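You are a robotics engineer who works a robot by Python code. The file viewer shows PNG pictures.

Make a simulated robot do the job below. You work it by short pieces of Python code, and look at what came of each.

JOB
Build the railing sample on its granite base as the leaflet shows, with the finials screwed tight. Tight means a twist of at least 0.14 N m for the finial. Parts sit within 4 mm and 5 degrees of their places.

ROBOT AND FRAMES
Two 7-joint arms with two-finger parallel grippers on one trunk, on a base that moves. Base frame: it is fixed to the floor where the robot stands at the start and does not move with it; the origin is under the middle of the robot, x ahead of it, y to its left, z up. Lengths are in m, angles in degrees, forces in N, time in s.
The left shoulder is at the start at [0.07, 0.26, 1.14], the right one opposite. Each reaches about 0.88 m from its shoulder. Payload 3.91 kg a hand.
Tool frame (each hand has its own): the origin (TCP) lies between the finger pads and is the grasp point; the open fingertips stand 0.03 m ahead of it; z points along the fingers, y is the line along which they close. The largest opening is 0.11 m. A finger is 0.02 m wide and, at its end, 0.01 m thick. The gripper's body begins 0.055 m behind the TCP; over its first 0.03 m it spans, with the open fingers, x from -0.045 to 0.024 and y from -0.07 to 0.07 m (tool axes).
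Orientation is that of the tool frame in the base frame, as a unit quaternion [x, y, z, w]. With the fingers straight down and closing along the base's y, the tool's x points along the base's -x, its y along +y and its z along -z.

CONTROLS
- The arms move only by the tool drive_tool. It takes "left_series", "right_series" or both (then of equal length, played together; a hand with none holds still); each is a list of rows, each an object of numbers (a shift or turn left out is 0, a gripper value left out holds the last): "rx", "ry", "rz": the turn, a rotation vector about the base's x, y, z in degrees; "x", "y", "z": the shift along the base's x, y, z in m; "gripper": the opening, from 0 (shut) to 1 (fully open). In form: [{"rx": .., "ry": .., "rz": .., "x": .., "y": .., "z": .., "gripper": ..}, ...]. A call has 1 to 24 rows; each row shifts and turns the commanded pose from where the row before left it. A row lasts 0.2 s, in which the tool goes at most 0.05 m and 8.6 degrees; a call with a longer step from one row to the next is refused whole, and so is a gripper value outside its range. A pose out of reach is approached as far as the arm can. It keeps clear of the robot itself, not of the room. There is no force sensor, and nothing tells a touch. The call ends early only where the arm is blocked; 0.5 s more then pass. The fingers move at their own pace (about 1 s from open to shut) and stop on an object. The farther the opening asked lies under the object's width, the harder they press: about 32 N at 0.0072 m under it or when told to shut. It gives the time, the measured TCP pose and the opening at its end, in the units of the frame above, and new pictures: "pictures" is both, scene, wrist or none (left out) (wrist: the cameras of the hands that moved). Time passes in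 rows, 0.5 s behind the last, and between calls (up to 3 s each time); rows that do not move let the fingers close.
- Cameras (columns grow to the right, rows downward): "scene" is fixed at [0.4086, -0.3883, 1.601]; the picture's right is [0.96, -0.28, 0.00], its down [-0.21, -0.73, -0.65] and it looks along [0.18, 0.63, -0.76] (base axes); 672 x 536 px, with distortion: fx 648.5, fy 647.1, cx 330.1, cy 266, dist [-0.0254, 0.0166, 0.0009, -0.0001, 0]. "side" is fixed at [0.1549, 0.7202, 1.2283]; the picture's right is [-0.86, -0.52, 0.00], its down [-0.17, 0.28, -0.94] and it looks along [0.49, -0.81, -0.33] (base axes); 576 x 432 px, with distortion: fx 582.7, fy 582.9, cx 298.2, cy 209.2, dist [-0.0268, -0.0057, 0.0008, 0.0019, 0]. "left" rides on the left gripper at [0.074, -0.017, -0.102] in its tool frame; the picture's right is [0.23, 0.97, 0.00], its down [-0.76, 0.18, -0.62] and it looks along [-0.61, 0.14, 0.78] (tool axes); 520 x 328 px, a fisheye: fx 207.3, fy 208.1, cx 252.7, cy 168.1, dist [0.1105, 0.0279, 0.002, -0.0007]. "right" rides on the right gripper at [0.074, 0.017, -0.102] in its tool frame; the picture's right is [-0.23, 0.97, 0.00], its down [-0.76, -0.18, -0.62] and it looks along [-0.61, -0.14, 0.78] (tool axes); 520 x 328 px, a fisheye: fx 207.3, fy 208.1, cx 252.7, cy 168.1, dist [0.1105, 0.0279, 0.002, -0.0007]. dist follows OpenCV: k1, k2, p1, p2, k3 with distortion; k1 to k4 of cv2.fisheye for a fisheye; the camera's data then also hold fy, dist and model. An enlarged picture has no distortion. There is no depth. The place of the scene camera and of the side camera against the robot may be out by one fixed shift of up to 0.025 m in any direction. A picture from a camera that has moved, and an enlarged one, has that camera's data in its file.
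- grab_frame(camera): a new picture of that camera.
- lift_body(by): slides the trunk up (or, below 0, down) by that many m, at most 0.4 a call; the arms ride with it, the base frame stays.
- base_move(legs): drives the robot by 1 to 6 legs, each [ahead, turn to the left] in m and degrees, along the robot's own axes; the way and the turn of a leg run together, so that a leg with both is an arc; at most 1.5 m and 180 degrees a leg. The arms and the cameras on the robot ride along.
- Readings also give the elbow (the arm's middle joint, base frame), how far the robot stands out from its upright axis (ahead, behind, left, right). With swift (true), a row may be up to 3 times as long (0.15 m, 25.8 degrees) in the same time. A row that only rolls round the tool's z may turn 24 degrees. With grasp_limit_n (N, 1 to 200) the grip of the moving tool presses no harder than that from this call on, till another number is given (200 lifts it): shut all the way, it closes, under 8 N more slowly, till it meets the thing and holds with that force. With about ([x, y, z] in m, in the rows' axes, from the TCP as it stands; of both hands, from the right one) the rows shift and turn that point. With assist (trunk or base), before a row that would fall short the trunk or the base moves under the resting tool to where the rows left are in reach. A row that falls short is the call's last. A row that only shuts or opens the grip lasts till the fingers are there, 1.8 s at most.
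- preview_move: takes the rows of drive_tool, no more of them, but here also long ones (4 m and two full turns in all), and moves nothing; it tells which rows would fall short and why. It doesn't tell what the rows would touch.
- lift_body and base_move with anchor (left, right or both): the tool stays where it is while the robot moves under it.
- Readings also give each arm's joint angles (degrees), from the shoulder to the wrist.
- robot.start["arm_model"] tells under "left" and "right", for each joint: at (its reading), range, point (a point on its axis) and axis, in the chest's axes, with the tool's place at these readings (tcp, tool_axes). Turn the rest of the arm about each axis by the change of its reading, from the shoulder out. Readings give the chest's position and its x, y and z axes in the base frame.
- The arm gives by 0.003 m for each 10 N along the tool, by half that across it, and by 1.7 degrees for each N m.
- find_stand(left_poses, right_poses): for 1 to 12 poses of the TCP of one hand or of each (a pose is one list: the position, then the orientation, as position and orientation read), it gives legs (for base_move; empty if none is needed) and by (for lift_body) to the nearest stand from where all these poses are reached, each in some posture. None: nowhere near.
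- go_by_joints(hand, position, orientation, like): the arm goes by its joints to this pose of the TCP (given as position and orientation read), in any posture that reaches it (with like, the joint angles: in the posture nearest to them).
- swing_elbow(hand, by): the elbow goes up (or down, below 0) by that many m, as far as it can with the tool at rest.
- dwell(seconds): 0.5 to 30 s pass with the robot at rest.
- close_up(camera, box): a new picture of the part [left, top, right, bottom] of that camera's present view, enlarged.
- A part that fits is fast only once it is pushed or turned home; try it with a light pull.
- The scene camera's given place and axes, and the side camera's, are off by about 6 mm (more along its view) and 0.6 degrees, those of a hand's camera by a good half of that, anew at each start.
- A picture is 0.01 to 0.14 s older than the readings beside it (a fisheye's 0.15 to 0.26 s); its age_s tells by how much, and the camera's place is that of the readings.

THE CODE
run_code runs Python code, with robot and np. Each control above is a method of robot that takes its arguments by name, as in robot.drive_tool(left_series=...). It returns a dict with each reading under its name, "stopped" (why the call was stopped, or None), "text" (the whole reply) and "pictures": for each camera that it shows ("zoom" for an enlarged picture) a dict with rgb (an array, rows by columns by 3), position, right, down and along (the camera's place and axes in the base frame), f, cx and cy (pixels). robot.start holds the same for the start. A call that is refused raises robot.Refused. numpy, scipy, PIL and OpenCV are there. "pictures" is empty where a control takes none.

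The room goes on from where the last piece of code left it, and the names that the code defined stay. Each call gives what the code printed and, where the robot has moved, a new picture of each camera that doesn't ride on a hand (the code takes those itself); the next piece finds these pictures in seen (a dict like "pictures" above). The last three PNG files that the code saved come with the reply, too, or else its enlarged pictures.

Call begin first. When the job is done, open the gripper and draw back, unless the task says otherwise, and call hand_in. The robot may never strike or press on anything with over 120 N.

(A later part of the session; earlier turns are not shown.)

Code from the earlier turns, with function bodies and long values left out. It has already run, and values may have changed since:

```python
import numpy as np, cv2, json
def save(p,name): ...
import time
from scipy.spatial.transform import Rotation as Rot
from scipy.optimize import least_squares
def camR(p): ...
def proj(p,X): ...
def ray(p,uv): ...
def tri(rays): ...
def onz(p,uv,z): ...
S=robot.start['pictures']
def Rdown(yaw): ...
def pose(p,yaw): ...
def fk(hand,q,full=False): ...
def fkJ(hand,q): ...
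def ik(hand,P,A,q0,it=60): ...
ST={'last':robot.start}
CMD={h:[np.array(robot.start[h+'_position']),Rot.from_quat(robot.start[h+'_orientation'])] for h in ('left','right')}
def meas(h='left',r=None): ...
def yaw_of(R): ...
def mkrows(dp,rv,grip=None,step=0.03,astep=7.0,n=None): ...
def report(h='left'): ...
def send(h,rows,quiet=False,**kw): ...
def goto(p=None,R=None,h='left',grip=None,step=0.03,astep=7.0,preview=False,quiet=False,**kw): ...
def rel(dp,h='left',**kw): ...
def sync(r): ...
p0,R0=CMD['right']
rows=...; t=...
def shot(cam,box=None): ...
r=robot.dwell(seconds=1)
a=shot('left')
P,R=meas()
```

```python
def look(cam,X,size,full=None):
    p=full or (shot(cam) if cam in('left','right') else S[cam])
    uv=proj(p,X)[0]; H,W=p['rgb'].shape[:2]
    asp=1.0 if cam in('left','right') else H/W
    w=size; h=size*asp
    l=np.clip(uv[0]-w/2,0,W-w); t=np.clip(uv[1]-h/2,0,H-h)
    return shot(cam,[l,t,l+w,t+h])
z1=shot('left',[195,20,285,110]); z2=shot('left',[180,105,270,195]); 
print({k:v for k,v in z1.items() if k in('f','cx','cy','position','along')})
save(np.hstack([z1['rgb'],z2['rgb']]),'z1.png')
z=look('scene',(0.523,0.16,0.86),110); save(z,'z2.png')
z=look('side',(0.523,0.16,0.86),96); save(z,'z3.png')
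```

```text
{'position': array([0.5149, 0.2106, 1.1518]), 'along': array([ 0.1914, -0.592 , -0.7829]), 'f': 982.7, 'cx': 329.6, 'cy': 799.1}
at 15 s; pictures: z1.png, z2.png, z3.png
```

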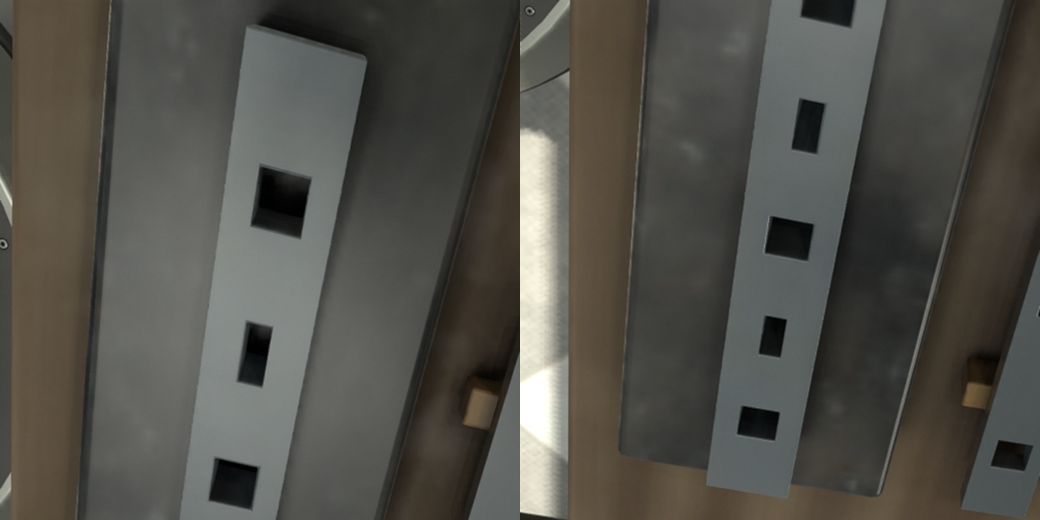

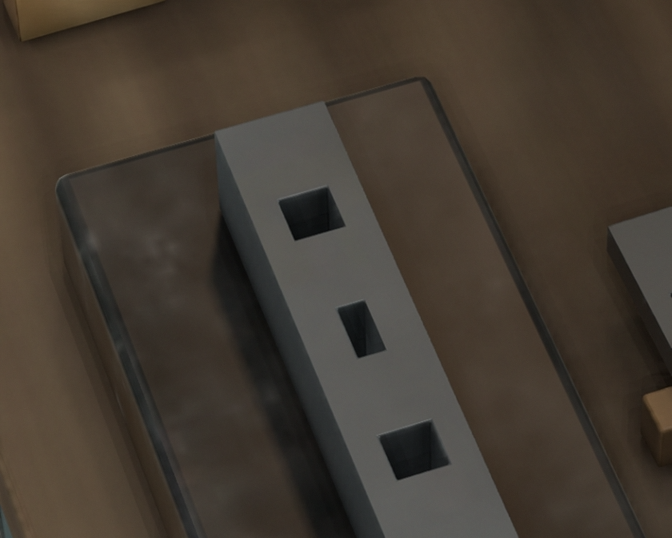

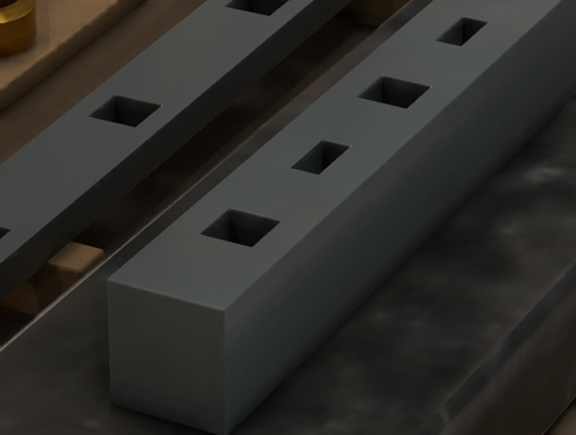

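```python
from scipy.ndimage import map_coordinates, gaussian_filter
def rectify(p,C,u,v,half_u,half_v,res):
    us=np.arange(-half_u,half_u+res/2,res); vs=np.arange(-half_v,half_v+res/2,res)
    U,V=np.meshgrid(us,vs); X=np.array(C)+U[...,None]*np.array(u)+V[...,None]*np.array(v)
    uv=proj(p,X.reshape(-1,3)).reshape(U.shape+(2,)).astype(np.float32)
    im=cv2.remap(p['rgb'],uv[...,0],uv[...,1],cv2.INTER_CUBIC,borderValue=(255,0,255))
    return im,us,vs
def refine_quad(g,Q,w=4.0):
    lines=[]; c=Q.mean(0); rms=[]
    for i in range(4):
        a,b=Q[i],Q[(i+1)%4]; d=(b-a)/np.linalg.norm(b-a); n=np.array([d[1],-d[0]])
        if n@(a-c)<0: n=-n
        ts=np.linspace(0.18,0.82,15); ss=np.arange(-w,w+.01,0.25); P=[]
        for t in ts:
            x=a+(b-a)*t; pts=x+ss[:,None]*n
            pr=map_coordinates(g,[pts[:,1],pts[:,0]],order=1,mode='nearest'); gr=np.gradient(pr)
            k=np.argmax(gr); lo=max(0,k-6); hi=min(len(ss),k+7); ww=np.clip(gr[lo:hi]-0.3*gr[k],0,None)
            P.append(x+n*(ww@ss[lo:hi])/max(ww.sum(),1e-9))
        P=np.array(P); l=cv2.fitLine(P.astype(np.float32),cv2.DIST_HUBER,0,0.01,0.01).ravel()
        nn=np.array([l[1],-l[0]]); lines.append((nn,nn@l[2:])); rms.append(np.std(P@nn))
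    out=[np.linalg.solve(np.array([lines[i-1][0],lines[i][0]]),np.array([lines[i-1][1],lines[i][1]])) for i in range(4)]
    return np.array(out),max(rms)
def find_hole(p,C,yaw,wu,wv,search=0.016,thr=0.72):
    u=np.array([np.cos(yaw),np.sin(yaw),0]); v=np.array([-np.sin(yaw),np.cos(yaw),0]); res=0.0002
    im,us,vs=rectify(p,C,u,v,search+0.008,search+0.008,res); g=gaussian_filter(im.astype(float).mean(2),1.0)
    bad=((im[...,0]>240)&(im[...,1]<30)).astype(np.float32)
    a=int(round(wu/res/2)); b=int(round(wv/res/2)); m=12
    inner=cv2.blur(g,(2*a+1,2*b+1)); outer=cv2.blur(g,(2*(a+m)+1,2*(b+m)+1))
    Ai=(2*a+1)*(2*b+1); Ao=(2*(a+m)+1)*(2*(b+m)+1); ring=(outer*Ao-inner*Ai)/(Ao-Ai)
    sc=(ring-inner)/(ring+5); sc[cv2.blur(bad,(2*(a+m)+1,2*(b+m)+1))>1e-4]=-1
    sc[np.abs(vs)>search,:]=-1; sc[:,np.abs(us)>search]=-1
    j,i=np.unravel_index(np.argmax(sc),sc.shape)
    if sc[j,i]<0.25: return None
    c=np.array(C)+us[i]*u+vs[j]*v
    Q=proj(p,[c+su*wu/2*u+sv*wv/2*v for su,sv in((-1,-1),(1,-1),(1,1),(-1,1))])
    G=gaussian_filter(p['rgb'].astype(float).mean(2),0.7)
    Q,r=refine_quad(G,Q,5); Q,r=refine_quad(G,Q,3)
    return Q,r,sc[j,i]
yaw0=np.radians(4.3); H1=np.array([0.5234,0.1789,0.8595]); H7=np.array([0.5398,-0.0397,0.8645])
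def draw(p,Qs,col=(255,0,0),closed=True):
    im=(p['rgb'] if isinstance(p,dict) else p).copy()
    for Q in Qs: cv2.polylines(im,[np.round(np.array(Q)*16).astype(np.int32)],closed,col,1,cv2.LINE_AA,4)
    return im
HS=[(0.0135,0.0135) if i%2==0 else (0.0075,0.0135) for i in range(7)]
for z in (z1,z2):
    for i in range(7):
        C=np.array([0.514,0.170,0.868])+i/6*np.array([0.0164,-0.216,0])
        uv=proj(z,C)[0]
        if min(uv)<30 or max(uv)>490: continue
        f=find_hole(z,C,yaw0,*HS[i])
        if f: 
            W=np.array([onz(z,q,0.868) for q in f[0]]); print(i,W.mean(0),(np.linalg.norm(W-np.roll(W,-1,0),axis=1)*1000).round(1),round(f[1],2),round(f[2],2))
```

```text
0 [0.5154 0.1731 0.868 ] [12.9 13.1 12.7 13. ] 0.56 0.73
1 [0.5184 0.1368 0.868 ] [ 7.2 15.8  7.1 15.5] 0.23 0.73
2 [0.5216 0.1005 0.868 ] [12.9 13.  12.8 13. ] 0.16 0.72
3 [0.5246 0.0642 0.868 ] [ 6.8 15.3  6.9 15.3] 0.11 0.66
4 [0.5277 0.0278 0.868 ] [12.6 12.8 12.6 12.8] 0.13 0.67
5 [ 0.5307 -0.0085  0.868 ] [ 6.8 15.1  6.7 15.1] 0.14 0.7
6 [ 0.5338 -0.0449  0.868 ] [12.7 12.8 12.4 12.7] 0.11 0.68
at 15 s; pictures: none, as the robot has not moved
```

```python
DS=[]
HC=[np.array([0.5154,0.1731,0.868])+i/6*np.array([0.0184,-0.218,0]) for i in range(7)]
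def occluded(p,X):
    # gripper body region in the fisheye picture
    uv=proj(p,X)[0]; return uv[1]>190+(uv[0]-180)*0.13 or uv[1]<8 or uv[0]<30 or uv[0]>490
def collect(tag=''):
    r=robot.dwell(seconds=0.6); ST['last']=r
    full=shot('left'); obs=[]; zs=[]
    todo=[i for i in range(7) if not occluded(full,HC[i])]
    while todo:
        uv=proj(full,[HC[i] for i in todo])
        grp=[i for i,q in zip(todo,uv) if np.abs(q-uv[0]).max()<58]
        z=look('left',np.mean([HC[grp[0]],HC[grp[-1]]],0),96,full); zs.append(z)
        for i in grp:
            f=find_hole(z,HC[i],np.radians(4.8),*HS[i],search=0.007)
            if f and f[1]<0.6 and f[2]>0.45: obs.append((i,f[0],z))
        todo=[i for i in todo if i not in grp]
    DS.append(dict(full=full,obs=obs,zs=zs)); print('  holes',[o[0] for o in obs])
HS=[(0.0128,0.0128) if i%2==0 else (0.0069,0.0153) for i in range(7)]
collect()
def Rt(yaw,rx=0,ry=0): return Rot.from_rotvec([rx,ry,0],degrees=True)*Rdown(yaw)
for p,R in [((0.52,0.14,0.96),Rt(-86)),((0.53,0.04,0.96),Rt(-86)),((0.53,0.08,0.99),Rt(-130)),((0.54,0.06,0.98),Rt(-176)),((0.53,0.04,0.98),Rt(-220)),((0.53,0.0,0.98),Rt(-266))]:
    goto(p,R); collect()
save(np.vstack([np.hstack([d['full']['rgb'] for d in DS[1:3]]),np.hstack([d['full']['rgb'] for d in DS[3:5]]),np.hstack([d['full']['rgb'] for d in DS[5:7]])]),'z1.png')
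```

```text
holes [0, 1, 2, 3, 4, 5, 6]
[16.8] left p=[0.5198 0.1374 0.9602] err_mm=[-0.2 -2.6  0.2] rot_err=[ 0.33 -0.15  0.37] yaw=-85.6 gap=0.11 q=[119.6, 36.4, -125.0, 133.9, -62.6, 6.0, 96.7] stop=None
  holes [1, 2, 3, 4]
[18.6] left p=[0.5288 0.0359 0.9604] err_mm=[-1.2 -4.1  0.4] rot_err=[ 0.41 -0.23  0.46] yaw=-85.5 gap=0.11 q=[116.2, 20.2, -119.0, 127.9, -60.6, 8.1, 108.6] stop=None
  holes [3, 4, 5, 6]
[21.1] left p=[0.5279 0.0784 0.991 ] err_mm=[-2.1 -1.6  1. ] rot_err=[-0.01 -0.26  0.16] yaw=-129.8 gap=0.11 q=[121.8, 27.4, -120.5, 131.0, -61.0, 11.7, 59.9] stop=None
  holes [1, 2, 3, 4, 5, 6]
[23.6] left p=[0.5381 0.0578 0.9809] err_mm=[-1.9 -2.2  0.9] rot_err=[ 0.   -0.    0.13] yaw=-175.9 gap=0.11 q=[119.6, 23.9, -120.4, 127.8, -60.2, 11.1, 14.7] stop=None
  holes [0, 1, 2, 3, 4, 5, 6]
[26.1] left p=[0.5288 0.0363 0.9809] err_mm=[-1.2 -3.7  0.9] rot_err=[-0.18  0.19  0.01] yaw=140.0 gap=0.11 q=[119.6, 20.9, -119.0, 128.4, -59.3, 11.3, -25.8] stop=None
  holes []
[28.5] left p=[ 0.5283 -0.0023  0.9811] err_mm=[-1.7 -2.3  1.1] rot_err=[-0.08  0.08 -0.19] yaw=93.8 gap=0.11 q=[119.9, 14.3, -118.6, 125.5, -57.0, 12.4, -67.9] stop=None
  holes []
at 29 s; pictures: scene, side, z1.png
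```

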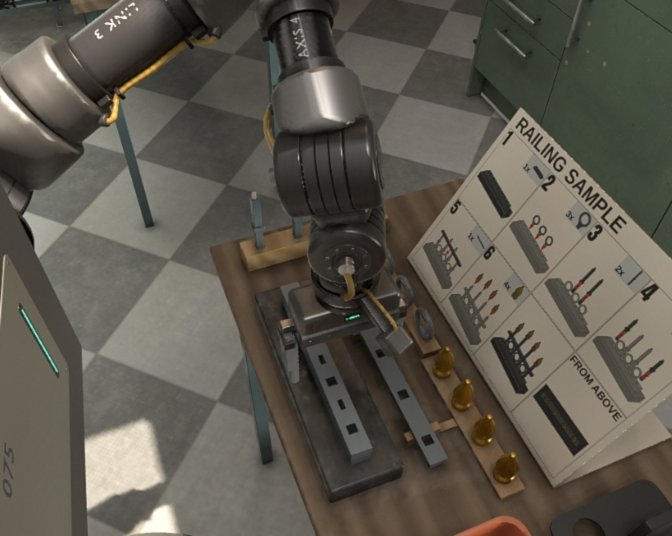

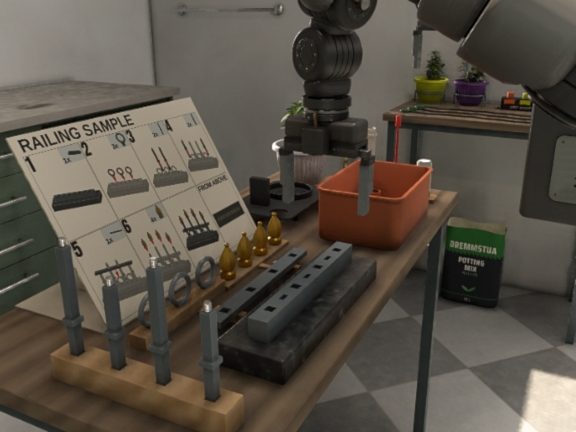

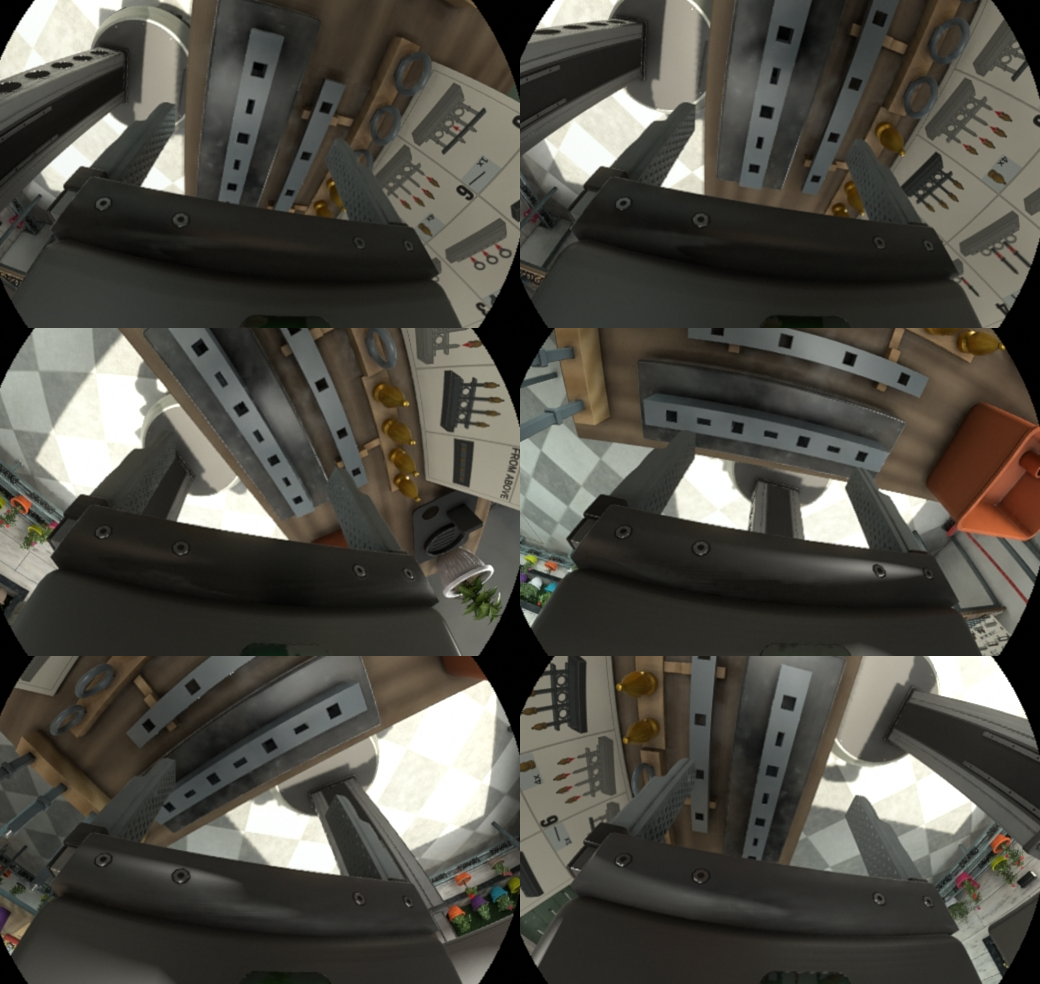

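```python
for d in DS:
    P,R=d['full']['tcp']; print(R.inv().apply(d['full']['position']-P), R.inv().apply(camR(d['full'])).ravel())
def redetect(d,search=0.014,fix=None):
    obs={}
    for z in d['zs']:
        zz=fix(z) if fix else z
        for i in range(7):
            uv=proj(zz,HC[i])[0]
            if min(uv)<35 or max(uv)>485 or occluded(d['full'],HC[i]): continue
            f=find_hole(zz,HC[i],np.radians(4.8),*HS[i],search=search)
            if f and f[1]<0.6 and f[2]>0.45 and (i not in obs or f[1]<obs[i][3]): obs[i]=(i,f[0],z,f[1])
    d['obs']=[obs[i][:3] for i in sorted(obs)]
for d in DS:
    redetect(d)
    print([(o[0],(np.mean([onz(o[2],q,0.868) for q in o[1]],0)-HC[o[0]])[:2].round(4)*1000) for o in d['obs']])
```

```text
[ 0.0761 -0.0179 -0.1007] [ 0.2273  0.9738 -0.0014 -0.7598  0.1764 -0.6258 -0.6091  0.1432  0.7801]
[ 0.0745 -0.0199 -0.101 ] [ 0.2266  0.974  -0.0001 -0.7608  0.1769 -0.6245 -0.6082  0.1415  0.7811]
[ 0.0748 -0.0161 -0.1009] [ 0.2259  0.9742  0.0015 -0.7615  0.1776 -0.6234 -0.6075  0.1396  0.7819]
[ 0.0755 -0.0184 -0.1011] [ 0.2262  0.9741 -0.0001 -0.7616  0.1768 -0.6234 -0.6072  0.1411  0.7819]
[ 0.0717 -0.0181 -0.1009] [ 0.2285  0.9736 -0.0009 -0.7619  0.1782 -0.6226 -0.606   0.143   0.7825]
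[ 0.072  -0.0162 -0.1007] [ 0.2283  0.9736  0.     -0.763   0.1789 -0.6211 -0.6048  0.1418  0.7837]
[ 0.0748 -0.0166 -0.1008] [ 0.2256  0.9742  0.002  -0.7608  0.1774 -0.6242 -0.6085  0.1393  0.7813]
[(0, array([-0.1, -0.1])), (1, array([-0.2, -0. ])), (2, array([-0.1, -0. ])), (3, array([-0.1, -0. ])), (4, array([-0.1, -0.1])), (5, array([-0.2, -0. ])), (6, array([-0.2,  0. ]))]
[(1, array([-2.9, -1.3])), (2, array([-2.8, -1.5])), (3, array([-2.9, -1.7])), (4, array([-2.9, -1.9]))]
[(3, array([-1.2,  1.3])), (4, array([-1.3,  1.2])), (5, array([-1.6,  1.1])), (6, array([-1.6,  1. ]))]
[(1, array([ 2.8, -1.3])), (2, array([ 2.9, -1.3])), (3, array([ 2.9, -1.4])), (4, array([ 2.9, -1.7])), (5, array([ 2.9, -2. ])), (6, array([ 2.9, -2.4]))]
[(0, array([ 2.1, -6.7])), (1, array([ 2. , -6.7])), (2, array([ 2. , -6.7])), (3, array([ 1.9, -7.1])), (4, array([ 1.9, -7.6])), (5, array([ 1.7, -8. ])), (6, array([ 1.8, -8.5]))]
[(0, array([ -0.6, -11.8])), (1, array([ -0.7, -11.7])), (2, array([ -0.7, -11.6])), (3, array([ -0.8, -11.6])), (5, array([ -0.9, -12.1])), (6, array([ -0.9, -12.3]))]
[(1, array([ -4.6, -11.2])), (2, array([ -4.7, -11.2])), (3, array([ -4.7, -11.4])), (4, array([ -4.7, -11.6])), (5, array([ -4.7, -11.8])), (6, array([ -4.7, -12. ]))]
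at 29 s; pictures: none, as the robot has not moved
```

```python
s0=S['left']; Rn=Rot.from_quat([0,1,0,0])
CT=np.array([0.074,-0.017,-0.102]); 
CR=np.mean([d['full']['tcp'][1].inv().apply(camR(d['full'])) for d in DS],0); U_,_,V_=np.linalg.svd(CR); CR=U_@V_   # rows: right, down, along in tool axes
def tool_from_cam(p):
    U_,_,V_=np.linalg.svd(camR(p).T@CR); R=Rot.from_matrix(U_@V_); return np.array(p['position'])-R.apply(CT),R
for d in DS:
    P,R=tool_from_cam(d['full']); c=d['full']['cmd']; m=d['full']['tcp']
    print('cam-cmd',((P-c[0])*1000).round(1),np.degrees((R*c[1].inv()).as_rotvec()).round(2),'| meas-cmd',((m[0]-c[0])*1000).round(1),np.degrees((m[1]*c[1].inv()).as_rotvec()).round(2))
def model_corners(x):
    x0,y0,z0,yaw,sp,a,b,c=x; u=np.array([np.cos(yaw),np.sin(yaw),0]); v=np.array([-np.sin(yaw),np.cos(yaw),0]); out=[]
    for i in range(7):
        C=np.array([x0,y0,z0])-(i-3)*sp*v; wu,wv=(a,a) if i%2==0 else (b,c)
        out.append([C+su*wu/2*u+sv*wv/2*v for su,sv in((-1,-1),(1,-1),(1,1),(-1,1))])
    return np.array(out)
def cam_at(z,P,R,he):
    q=dict(z); q['position']=P+R.apply(CT+he[:3]); M=R.apply(Rot.from_rotvec(he[3:6]).apply(CR)); q['right'],q['down'],q['along']=M; return q
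def bundle(src,sp=0.0007,sr=0.002,DSx=None):
    DSx=DSx or DS
    base=[{'cam':tool_from_cam(d['full']),'cmd':d['full']['cmd'],'tcp':d['full']['tcp']}[src] for d in DSx]
    def res(x):
        M=model_corners(x[:8]); he=x[8:14]; out=[he[:3]/0.004,he[3:]/0.008]
        for k,d in enumerate(DSx):
            e=x[14+6*k:20+6*k]; P=base[k][0]+e[:3]; R=Rot.from_rotvec(e[3:])*base[k][1]
            out+= [e[:3]/sp,e[3:]/sr]
            for i,Q,z in d['obs']: out.append((proj(cam_at(z,P,R,he),M[i])-Q).ravel()/0.5)
        return np.concatenate(out)
    x0=np.r_[0.524,0.058,0.868,np.radians(4.8),0.036,0.0128,0.0069,0.0153,np.zeros(6+6*len(DSx))]
    s=least_squares(res,x0,x_scale=1e-3,loss='soft_l1'); x=s.x
    print(src,'cost',round(s.cost,1),'n',len(s.fun),'model',x[:3],round(np.degrees(x[3]),2),x[4:8]*1000,'he',x[8:11]*1000,np.degrees(x[11:14]))
    E=x[14:].reshape(-1,6); print(np.c_[E[:,:3]*1000,np.degrees(E[:,3:])].round(2))
    return x
for src in('cam','cmd','tcp'): xb=bundle(src)
```

```text
cam-cmd [-2.  -1.6 -0.3] [ 0.2  -0.28  0.4 ] | meas-cmd [-1.2 -3.4  0.7] [ 0.33 -0.15  0.37]
cam-cmd [-3.1 -2.5 -0.5] [ 0.27 -0.18  0.35] | meas-cmd [-0.2 -2.7  0.4] [ 0.33 -0.15  0.37]
cam-cmd [-0.6 -2.8 -1. ] [ 0.32 -0.07  0.31] | meas-cmd [-1.2 -3.7  0.1] [ 0.33 -0.15  0.37]
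cam-cmd [-2.  -0.1  0. ] [-0.   -0.27  0.27] | meas-cmd [-1.9 -2.1  1. ] [-0.01 -0.26  0.31]
cam-cmd [-4.1 -1.9 -0.5] [-0.04 -0.08  0.57] | meas-cmd [-1.9 -2.6  0.7] [ 0.   -0.    0.47]
cam-cmd [-3.2 -3.4 -0.3] [-0.26  0.03  0.21] | meas-cmd [-1.4 -3.8  1.2] [-0.18  0.19  0.12]
cam-cmd [-1.7 -2.6 -0. ] [-0.17 -0.01  0.06] | meas-cmd [-1.6 -1.9  1.1] [-0.25  0.07  0.13]
cam cost 72.9 n 368 model [0.5213 0.0583 0.8715] 4.96 [36.058  12.6688  6.9011 15.0987] he [-6.8927 -0.1443 -0.0751] [ 0.5518 -0.1144 -0.1322]
[[-1.    0.14 -0.04  0.05  0.06  0.  ]
 [ 1.06  0.65 -0.11  0.   -0.03  0.02]
 [-0.38 -0.36  0.25 -0.09  0.    0.2 ]
 [-0.33 -1.34  0.31  0.03  0.05 -0.04]
 [ 0.68 -0.43 -0.49 -0.03  0.   -0.07]
 [ 0.69  0.46  0.12 -0.02 -0.01 -0.04]
 [-0.42  0.35 -0.08 -0.01  0.02  0.03]]
cmd cost 73.9 n 368 model [0.5235 0.0605 0.8738] 4.42 [35.6989 12.5429  6.8308 14.948 ] he [-8.307   0.4934  0.0765] [0.4111 0.0661 0.0792]
[[-0.32  0.13 -0.55  0.07  0.02  0.06]
 [ 0.53 -0.02 -0.11  0.01 -0.02  0.03]
 [ 0.35 -0.42 -0.18 -0.03 -0.02  0.18]
 [-0.04  1.03  0.78  0.02  0.02 -0.11]
 [-0.97  0.14 -0.49  0.06  0.07  0.16]
 [-0.   -0.58  0.29 -0.07  0.01 -0.16]
 [ 0.17 -0.01  0.37 -0.   -0.01 -0.24]]
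tcp cost 69.4 n 368 model [0.5222 0.0578 0.8738] 4.34 [35.8511 12.5998  6.8645 15.011 ] he [-6.8649  0.6484  0.0677] [ 0.471  -0.1671  0.4769]
[[-0.19  0.51 -0.14  0.02  0.01  0.01]
 [-0.2  -0.23  0.21 -0.03  0.01 -0.02]
 [ 0.48 -0.1   0.38 -0.07 -0.02  0.13]
 [ 0.32  0.01  0.37  0.1   0.01 -0.09]
 [-0.49 -0.26 -0.57  0.    0.04  0.01]
 [-0.02  0.61 -0.28 -0.08 -0.    0.02]
 [ 0.11 -0.37 -0.02 -0.01 -0.   -0.06]]
at 29 s; pictures: none, as the robot has not moved
```

```python
HE=xb[8:14].copy(); HC=list(model_corners(xb[:8]).mean(1))
def fixc(z,he=None):
    if z.get('cam')=='left': return cam_at(z,*z['tcp'],HE if he is None else he)
    return z
# loose rail's holes: rough places
RC=[tri([ray(S['scene'],a),ray(S['side'],b)])[0] for a,b in [((361,315),(222,309)),((428,440),(294,254))]]
print(RC)
f=DS[4]['full']; f2=DS[2]['full']
print(tri([ray(fixc(f),(906-520,379-328)),ray(fixc(f2),(814-520,179))]))
print(tri([ray(fixc(DS[1]['full']),(328,93)),ray(fixc(DS[5]['full']),(148,726-656))]))
```

```text
[array([0.6167, 0.1529, 0.8247]), array([ 0.6344, -0.064 ,  0.8253])]
(array([ 0.6302, -0.0838,  0.8205]), [np.float64(0.00015256622298856222), np.float64(0.00015256622298858615)])
(array([0.6087, 0.1543, 0.8127]), [np.float64(0.001228315349375648), np.float64(0.001228315349375616)])
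at 29 s; pictures: none, as the robot has not moved
```

```python
RC=[np.array([0.6077,0.140,0.835])+i/3*np.array([0.0178,-0.216,0]) for i in range(4)]
def collect2():
    r=robot.dwell(seconds=0.6); ST['last']=r
    full=shot('left'); ff=fixc(full); zs=[]
    for L in (HC,RC):
        todo=[i for i in range(len(L)) if not occluded(ff,L[i])]
        while todo:
            uv=proj(ff,[L[i] for i in todo])
            grp=[i for i,q in zip(todo,uv) if np.abs(q-uv[0]).max()<60]
            zs.append(look('left',np.mean([L[grp[0]],L[grp[-1]]],0),96,ff))
            todo=[i for i in todo if i not in grp]
    DS.append(dict(full=full,obs=[],zs=zs))
def redetect2(d,search=0.005,srail=0.012):
    obs={}
    for z in d['zs']:
        zz=d['fix'](z) if 'fix' in d else fixc(z); H,W=z['rgb'].shape[:2]
        for i,C in enumerate(list(HC)+list(RC)):
            uv=proj(zz,C)[0]
            if min(uv)<30 or uv[0]>W-30 or uv[1]>H-30 or (z['cam']=='left' and occluded(fixc(d['full']),C)): continue
            f=find_hole(zz,C,np.radians(4.4),*(HS[i] if i<7 else (0.0135,0.0135)),search=search if i<7 else srail)
            if f and f[1]<0.6 and f[2]>0.3 and (i not in obs or f[1]<obs[i][3]): obs[i]=(i,f[0],z,f[1])
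    d['obs']=[obs[i][:3] for i in sorted(obs)]
for p,R in [((0.60,0.02,0.98),Rt(-220)),((0.58,0.05,0.98),Rt(-150)),((0.56,0.05,0.99),Rt(-86,-20,0)),((0.56,0.12,1.0),Rt(-86,0,20)),((0.57,0.12,1.0),Rt(-86,0,-18)),((0.58,0.06,0.98),Rt(-30)),((0.61,0.11,0.97),Rt(-86)),((0.62,0.0,0.97),Rt(-86))]:
    t=robot.preview_move(left_series=mkrows(np.array(p)-CMD['left'][0],np.degrees((R*CMD['left'][1].inv()).as_rotvec()),n=12))['text']
    if 'would fall short' in t: print(p,t); continue
    goto(p,R); collect2(); redetect2(DS[-1]); d=DS[-1]
    print('   ',[(o[0],((np.mean([onz(fixc(o[2]),q,(HC+RC)[o[0]][2]) for q in o[1]],0)-(HC+RC)[o[0]])[:2]*1000).round(1).tolist()) for o in d['obs']])
```

```text
[31.0] left p=[0.5997 0.0166 0.9811] err_mm=[-0.3 -3.4  1.1] rot_err=[-0.47  0.05  0.23] yaw=140.2 gap=0.11 q=[117.0, 17.1, -120.0, 111.6, -60.5, 16.3, -37.2] stop=None
    [(1, [0.9, -0.3]), (2, [0.9, -0.4]), (3, [0.9, -0.5]), (4, [0.9, -0.5]), (5, [0.8, -0.6]), (6, [0.9, -0.6]), (8, [0.7, 1.0]), (9, [1.4, 2.0]), (10, [2.3, 2.5])]
[34.1] left p=[0.5793 0.0466 0.9815] err_mm=[-0.7 -3.4  1.5] rot_err=[-0.05 -0.25  0.02] yaw=-150.0 gap=0.11 q=[115.5, 23.1, -116.5, 118.0, -65.1, 13.2, 33.2] stop=None
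    [(0, [1.8, -0.4]), (1, [1.6, -0.4]), (3, [1.5, -0.8]), (4, [1.4, -0.9]), (5, [1.2, -1.0]), (6, [1.2, -1.0]), (8, [1.2, 0.9]), (9, [2.0, 1.6]), (10, [2.8, 2.3])]
[37.1] left p=[0.5587 0.0476 0.9904] err_mm=[-1.3 -2.4  0.4] rot_err=[ 0.28 -0.04 -0.04] yaw=-85.8 gap=0.11 q=[109.7, 39.8, -107.7, 125.2, -57.4, 10.6, 92.4] stop=None
    [(3, [1.2, 3.3]), (4, [1.1, 3.5]), (5, [1.1, 3.7]), (6, [1.0, 3.8]), (8, [0.3, 5.2]), (9, [1.0, 6.3]), (10, [1.8, 7.4])]
[39.2] left p=[0.5593 0.12   1.0023] err_mm=[-0.7 -0.   2.3] rot_err=[ 0.35  0.31 -0.03] yaw=-86.3 gap=0.11 q=[117.8, 28.9, -122.0, 108.7, -71.4, 36.9, 78.8] stop=None
    [(0, [2.5, 1.9]), (1, [2.5, 2.0]), (2, [2.6, 2.1]), (3, [2.5, 2.1]), (4, [2.6, 2.1]), (5, [2.4, 2.1]), (6, [2.5, 2.2]), (7, [1.0, 3.2]), (8, [1.9, 4.4]), (9, [2.7, 5.3])]
[41.4] left p=[0.5699 0.1182 1.0005] err_mm=[-0.1 -1.8  0.5] rot_err=[-0.03  0.1   0.01] yaw=-86.2 gap=0.11 q=[121.3, 34.5, -118.8, 135.7, -67.4, -6.8, 101.8] stop=None
    [(1, [-2.1, 2.2]), (2, [-2.0, 2.5]), (5, [-2.0, 3.5]), (7, [-3.9, 3.6]), (8, [-3.1, 5.0]), (9, [-2.2, 6.3]), (10, [-1.5, 7.8])]
[44.2] left p=[0.5786 0.0562 0.9813] err_mm=[-1.4 -3.8  1.3] rot_err=[-0.16  0.28  0.45] yaw=-29.5 gap=0.11 q=[115.7, 24.6, -116.0, 118.2, -66.1, 14.0, 152.2] stop=None
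    [(1, [0.7, 0.9]), (4, [0.4, 0.7]), (5, [0.1, 0.7]), (6, [0.1, 0.6]), (7, [-1.0, 1.4]), (8, [-0.3, 2.2]), (9, [0.3, 3.1]), (10, [1.0, 3.9])]
[46.8] left p=[0.6076 0.1078 0.9698] err_mm=[-2.4 -2.2 -0.2] rot_err=[0.32 0.17 0.05] yaw=-86.0 gap=0.11 q=[116.5, 29.0, -122.9, 113.0, -63.9, 14.1, 85.2] stop=None
    [(1, [-0.4, 0.9]), (2, [-0.2, 0.9]), (5, [-0.2, 0.6]), (7, [-1.5, 2.2]), (8, [-0.6, 3.2]), (9, [0.4, 3.9])]
[48.9] left p=[ 0.6167 -0.0033  0.9684] err_mm=[-3.3 -3.3 -1.6] rot_err=[0.4  0.1  0.37] yaw=-85.6 gap=0.11 q=[113.6, 13.4, -118.3, 104.9, -63.1, 16.8, 94.6] stop=None
    [(4, [0.4, 1.4]), (5, [0.3, 1.6]), (9, [0.5, 4.2]), (10, [1.2, 5.4])]
at 49 s; pictures: scene, side, 147_zoom.png, 148_zoom.png, 149_zoom.png
```

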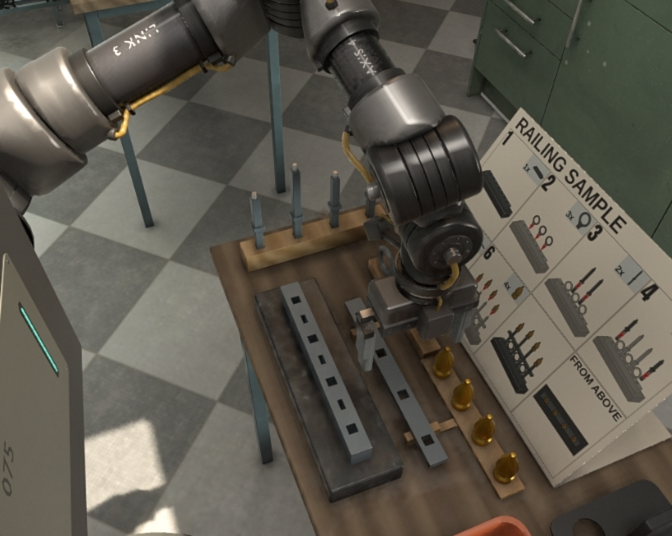

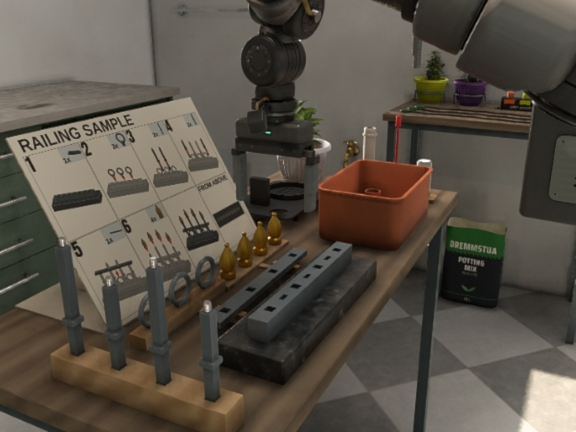

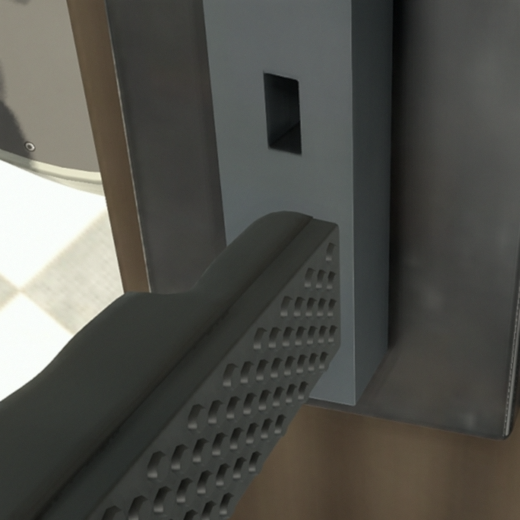

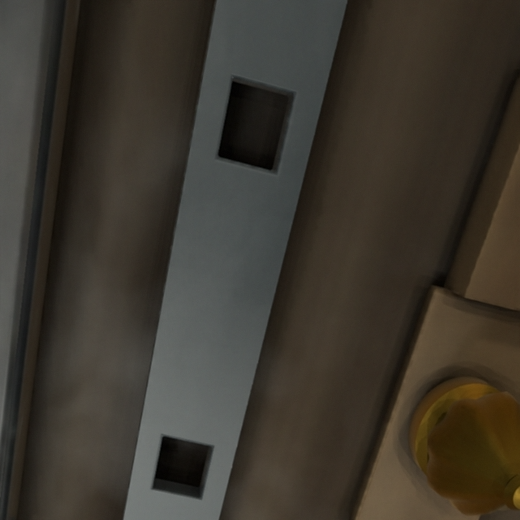

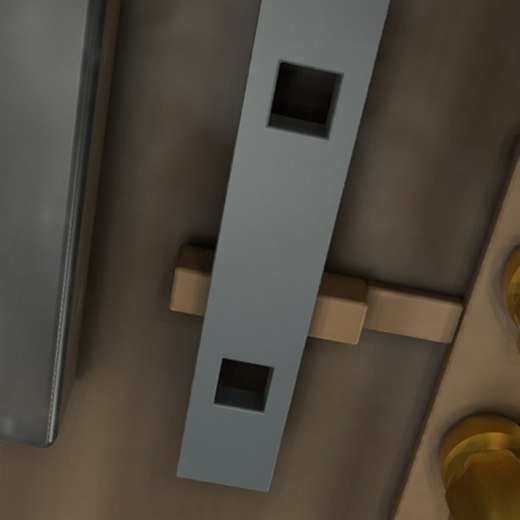

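```python
goto((0.60,0.10,1.10),Rdown(-86))
FE={'scene':np.r_[-0.009,-0.013,0.012,0,0,0],'side':np.r_[-0.009,-0.013,0.012,0,0,0]}
def fixf(z,e=None):
    e=FE[z['cam']] if e is None else e
    q=dict(z); q['position']=np.array(S[z['cam']]['position'])+e[:3]; U_,_,V_=np.linalg.svd(camR(S[z['cam']])); M=Rot.from_rotvec(e[3:]).apply(U_@V_); q['right'],q['down'],q['along']=M; return q
def fix(z): return fixc(z) if z['cam']=='left' else fixf(z)
def L(cam,X,size=None):
    size=size or {'scene':112,'side':96,'left':87}[cam]
    full=shot('left') if cam=='left' else dict(S[cam],cam=cam)
    return fix(look(cam,X,size,fix(full)))
FD={}
for cam in('scene','side'):
    d=dict(zs=[L(cam,X) for X in [HC[1],HC[3],HC[5],(RC[0]+RC[1])/2,(RC[2]+RC[3])/2]],fix=fixf)
    redetect2(d,search=0.012); FD[cam]=d
    print(cam,[(o[0],((np.mean([onz(fixf(o[2]),q,(HC+RC)[o[0]][2]) for q in o[1]],0)-(HC+RC)[o[0]])[:2]*1000).round(1).tolist()) for o in d['obs']])
ims=[draw(z,[o[1] for o in FD['side']['obs'] if o[2] is z]) for z in FD['side']['zs']]
save(np.vstack([np.hstack(ims[:2]),np.hstack(ims[2:4])]),'z1.png')
```

```text
[51.1] left p=[0.5987 0.0967 1.1037] err_mm=[-1.3 -3.3  3.7] rot_err=[ 0.17 -0.16  0.13] yaw=-85.9 gap=0.11 q=[131.7, 28.1, -118.0, 111.9, -70.5, 31.1, 85.0] stop=None
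scene [(0, [-2.1, -2.2]), (1, [-2.0, -2.4]), (2, [-1.8, -2.3]), (3, [-1.6, -2.6]), (4, [-1.6, -2.6]), (5, [-1.4, -2.7]), (6, [-1.2, -2.9]), (7, [-4.3, -2.2]), (8, [-3.2, -1.7]), (9, [-2.1, -0.9]), (10, [-0.9, -0.3])]
side [(0, [4.5, -6.8]), (1, [4.3, -6.8]), (2, [4.1, -6.8]), (3, [4.1, -6.7]), (4, [3.9, -6.6]), (5, [3.9, -6.5]), (6, [3.7, -6.3]), (7, [2.4, -3.7]), (8, [2.8, -2.9]), (9, [3.3, -1.9]), (10, [3.9, -0.8])]
at 51 s; pictures: scene, side, z1.png
```

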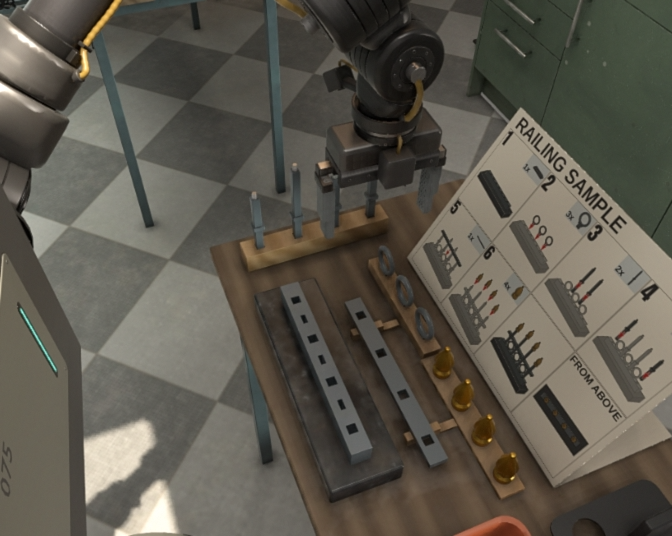

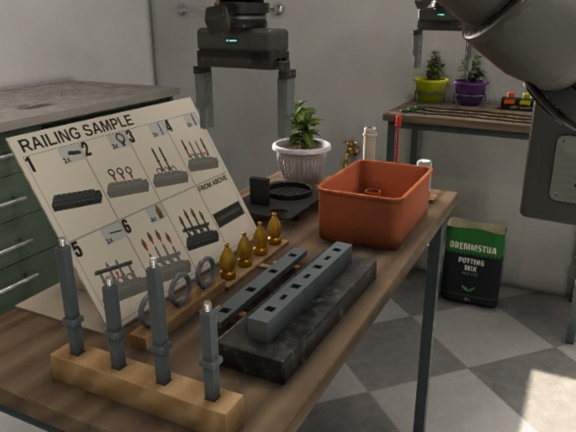

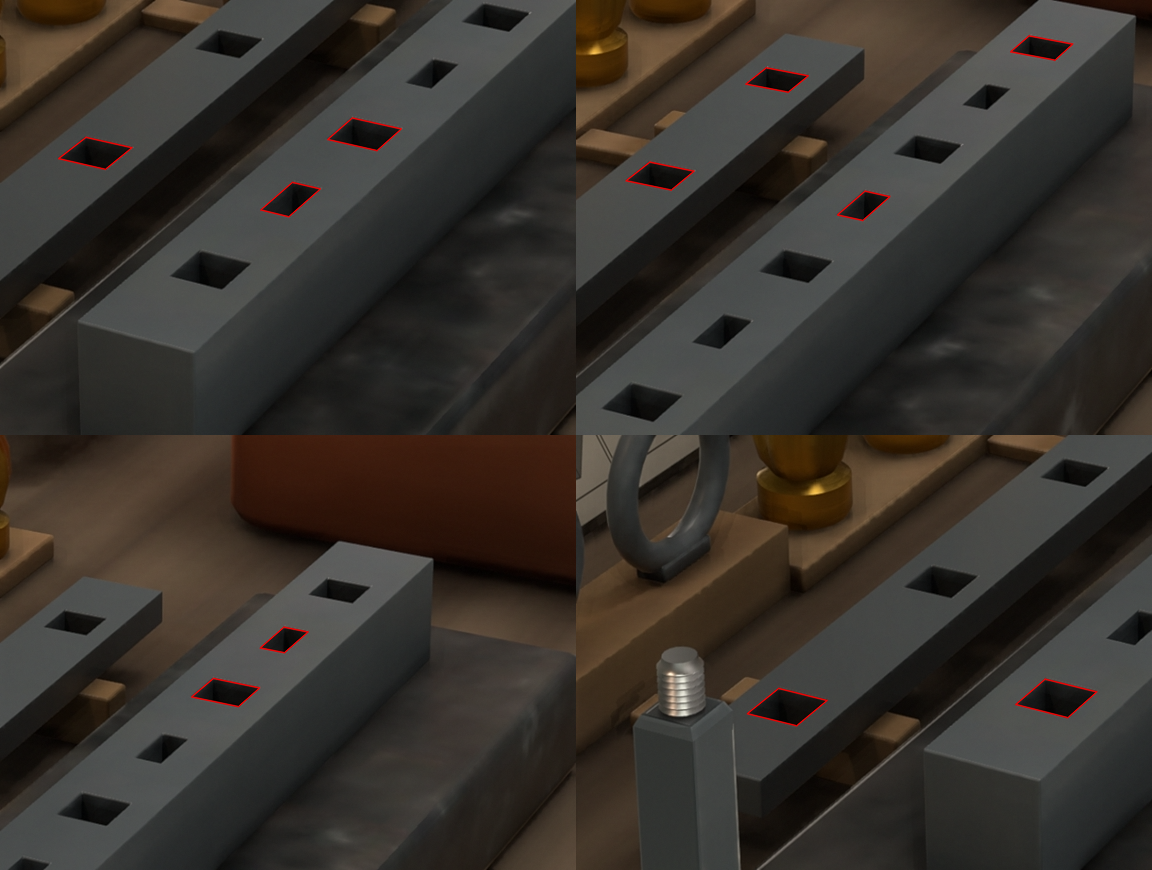

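```python
def rail_corners(x):
    x0,y0,z0,yaw,a,sp=x; u=np.array([np.cos(yaw),np.sin(yaw),0]); v=np.array([-np.sin(yaw),np.cos(yaw),0])
    return np.array([[np.array([x0,y0,z0])-(i-1.5)*sp*v+su*a/2*u+sv*a/2*v for su,sv in((-1,-1),(1,-1),(1,1),(-1,1))] for i in range(4)])
for d in DS[:7]: redetect2(d,search=0.005)
EXTRA=[]  # (point index, zoom, uv)
def bundle2(x0=None,sp=0.0006,sr=0.002,src='tcp'):
    n=len(DS); base=[d['full'][src] for d in DS]
    def res(x):
        M=np.concatenate([model_corners(x[:8]),rail_corners(np.r_[x[14:19],2*x[4]])]); he=x[8:14]; out=[he[:3]/0.005,he[3:]/0.008]
        fe={'scene':x[19:25],'side':x[25:31]}
        out+=[(fe['scene'][:3]-fe['side'][:3])/0.012,fe['scene'][:3]/0.02,fe['scene'][3:]/0.01,fe['side'][3:]/0.01]
        for cam in fe:
            for i,Q,z in FD[cam]['obs']: out.append((proj(fixf(z,fe[cam]),M[i])-Q).ravel()/0.5)
        for k,d in enumerate(DS):
            e=x[31+6*k:37+6*k]; P=base[k][0]+e[:3]; R=Rot.from_rotvec(e[3:])*base[k][1]
            out+= [e[:3]/sp,e[3:]/sr]
            c=cam_at(d['full'],P,R,he)
            for i,Q,z in d['obs']:
                c.update(f=z['f'],fy=z['f'],cx=z['cx'],cy=z['cy'],model=None); out.append((proj(c,M[i])-Q).ravel()/0.5)
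        return np.concatenate(out)
    if x0 is None: x0=np.r_[xb[:14],0.6166,0.035,0.835,np.radians(5),0.0135,FE['scene'],FE['side'],np.zeros(6*n)]
    s=least_squares(res,x0,x_scale=1e-3,loss='soft_l1',max_nfev=40); x=s.x
    cov=np.linalg.inv(s.jac.T@s.jac); sd=np.sqrt(np.diag(cov))
    print('cost',round(s.cost,1),'n',len(s.fun),'\nmodel',x[:3],round(np.degrees(x[3]),2),x[4:8]*1000,'sd',sd[:4]*1000,'\nhe',x[8:11]*1000,np.degrees(x[11:14]),'sd',sd[8:11]*1000)
    print('rail',x[14:17],np.degrees(x[17]),x[18]*1000)
    for k,c in((19,'scene'),(25,'side')): print(c,x[k:k+3]*1000,np.degrees(x[k+3:k+6]),'sd',sd[k:k+3]*1000,np.degrees(sd[k+3:k+6]))
    E=x[31:].reshape(-1,6); print(np.c_[E[:,:3]*1000,np.degrees(E[:,3:])].round(2))
    return x
t=time.time(); X2=bundle2(); print(time.time()-t)
save(np.zeros((8,8,3),np.uint8),'z1.png')
```

```text
cost 238.9 n 1116 
model [0.5222 0.0578 0.8665] 4.65 [35.9029 12.6205  6.8485 14.9978] sd [0.2555 0.2625 1.2736 2.592 ] 
he [-7.0899 -0.1264  7.2216] [ 0.4657 -0.2186  0.1318] sd [0.4068 0.3741 1.1532]
rail [0.6169 0.0346 0.8267] 5.776602061434824 13.577347727980898
scene [-16.8612  -9.3307   3.7112] [-0.0986 -0.7853  0.071 ] sd [1.6758 1.7968 2.4827] [0.0419 0.0725 0.149 ]
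side [-15.097   -9.6018  -0.0075] [-0.2557 -0.0271  0.3094] sd [2.3386 2.6083 1.4709] [0.0235 0.0678 0.1496]
[[-0.41  1.07 -0.05  0.04 -0.01 -0.02]
 [-0.36  0.25  0.36  0.01  0.02 -0.03]
 [ 0.89  0.2   0.32 -0.06 -0.04  0.1 ]
 [ 0.49  0.37 -0.34 -0.11 -0.02 -0.05]
 [-0.08 -0.5  -0.51  0.    0.02 -0.02]
 [ 0.21  0.1  -0.21 -0.08 -0.02 -0.02]
 [ 0.17 -0.76  0.04 -0.04 -0.01 -0.08]
 [-0.48  0.48 -0.04 -0.04 -0.01 -0.  ]
 [-1.18  0.86 -0.51  0.06 -0.05  0.13]
 [-0.37  0.09  0.24 -0.01  0.03  0.04]
 [ 0.02 -1.42 -0.06 -0.05 -0.02 -0.03]
 [ 0.23 -0.81  0.9  -0.08  0.15 -0.06]
 [-0.45  0.04 -0.13  0.06 -0.    0.18]
 [ 0.48 -0.22 -0.32  0.04  0.07 -0.08]
 [ 0.74 -0.27  0.77 -0.1   0.04  0.02]]
25.89176630973816
at 51 s; pictures: z1.png
```

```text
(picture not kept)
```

```python
HE=X2[8:14].copy(); FE={'scene':X2[19:25].copy(),'side':X2[25:31].copy()}
BM=X2[:8].copy(); HQ=model_corners(BM); HC=list(HQ.mean(1)); RQ=rail_corners(np.r_[X2[14:19],2*BM[4]]); RC=list(RQ.mean(1))
YAW=np.degrees(BM[3]); U=np.array([np.cos(BM[3]),np.sin(BM[3]),0]); V=np.array([-np.sin(BM[3]),np.cos(BM[3]),0]); Z=np.array([0,0,1.])
print(np.array(HC))
def finger_lines(P,R,gap):
    out=[]
    for s in(-1,1):
        y0=s*gap/2; y1=s*(gap/2+0.01)
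        out.append(P+R.apply([[-.01,y0,-.02],[-.01,y0,.03],[.01,y0,.03],[.01,y0,-.02]]))
        out.append(P+R.apply([[-.01,y0,.03],[-.01,y1,.03],[.01,y1,.03],[.01,y0,.03]]))
    return out
def ov(z,polys,col=(255,0,0),closed=False,im=None): return draw(z['rgb'] if im is None else im,[proj(z,p) for p in polys],col,closed)
def tile(ims,cols=2):
    H=max(i.shape[0] for i in ims); W=max(i.shape[1] for i in ims); rows=int(np.ceil(len(ims)/cols)); out=np.zeros((H*rows,W*cols,3),np.uint8)
    for k,i in enumerate(ims): out[k//cols*H:k//cols*H+i.shape[0],k%cols*W:k%cols*W+i.shape[1]]=i
    return out
def bright(im,g=0.7): return (255*(im/255.)**g).astype(np.uint8)
r=robot.dwell(seconds=1); ST['last']=r; report(); print(r['chest position'])
P,R=meas(); fl=finger_lines(P,R,0.11)
zs=[L('scene',P+[0,0,-0.02],130),L('side',P+[0,0,-0.02],130),L('left',P+R.apply([0,-0.055,0.02])),L('left',P+R.apply([0,0.055,0.02]))]
save(tile([ov(z,fl,im=bright(z['rgb'])) for z in zs]),'z1.png')
RG=np.array([0.665,0.14,0.85])
zr=[L('scene',RG,125),L('side',RG,110),L('left',RG)]
save(tile([bright(z['rgb']) for z in zr]),'z2.png')
```

```text
[[ 0.5135  0.1652  0.8665]
 [ 0.5164  0.1294  0.8665]
 [ 0.5193  0.0936  0.8665]
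 [ 0.5222  0.0578  0.8665]
 [ 0.5251  0.022   0.8665]
 [ 0.528  -0.0138  0.8665]
 [ 0.5309 -0.0495  0.8665]]
[52.1] left p=[0.5989 0.0964 1.1033] err_mm=[-1.1 -3.6  3.3] rot_err=[ 0.25 -0.07  0.13] yaw=-85.9 gap=0.11 q=[131.6, 28.0, -118.0, 111.8, -70.5, 31.0, 85.0] stop=None
[0.1146, -0.1157, 1.1907]
at 52 s; pictures: scene, side, z1.png, z2.png
```

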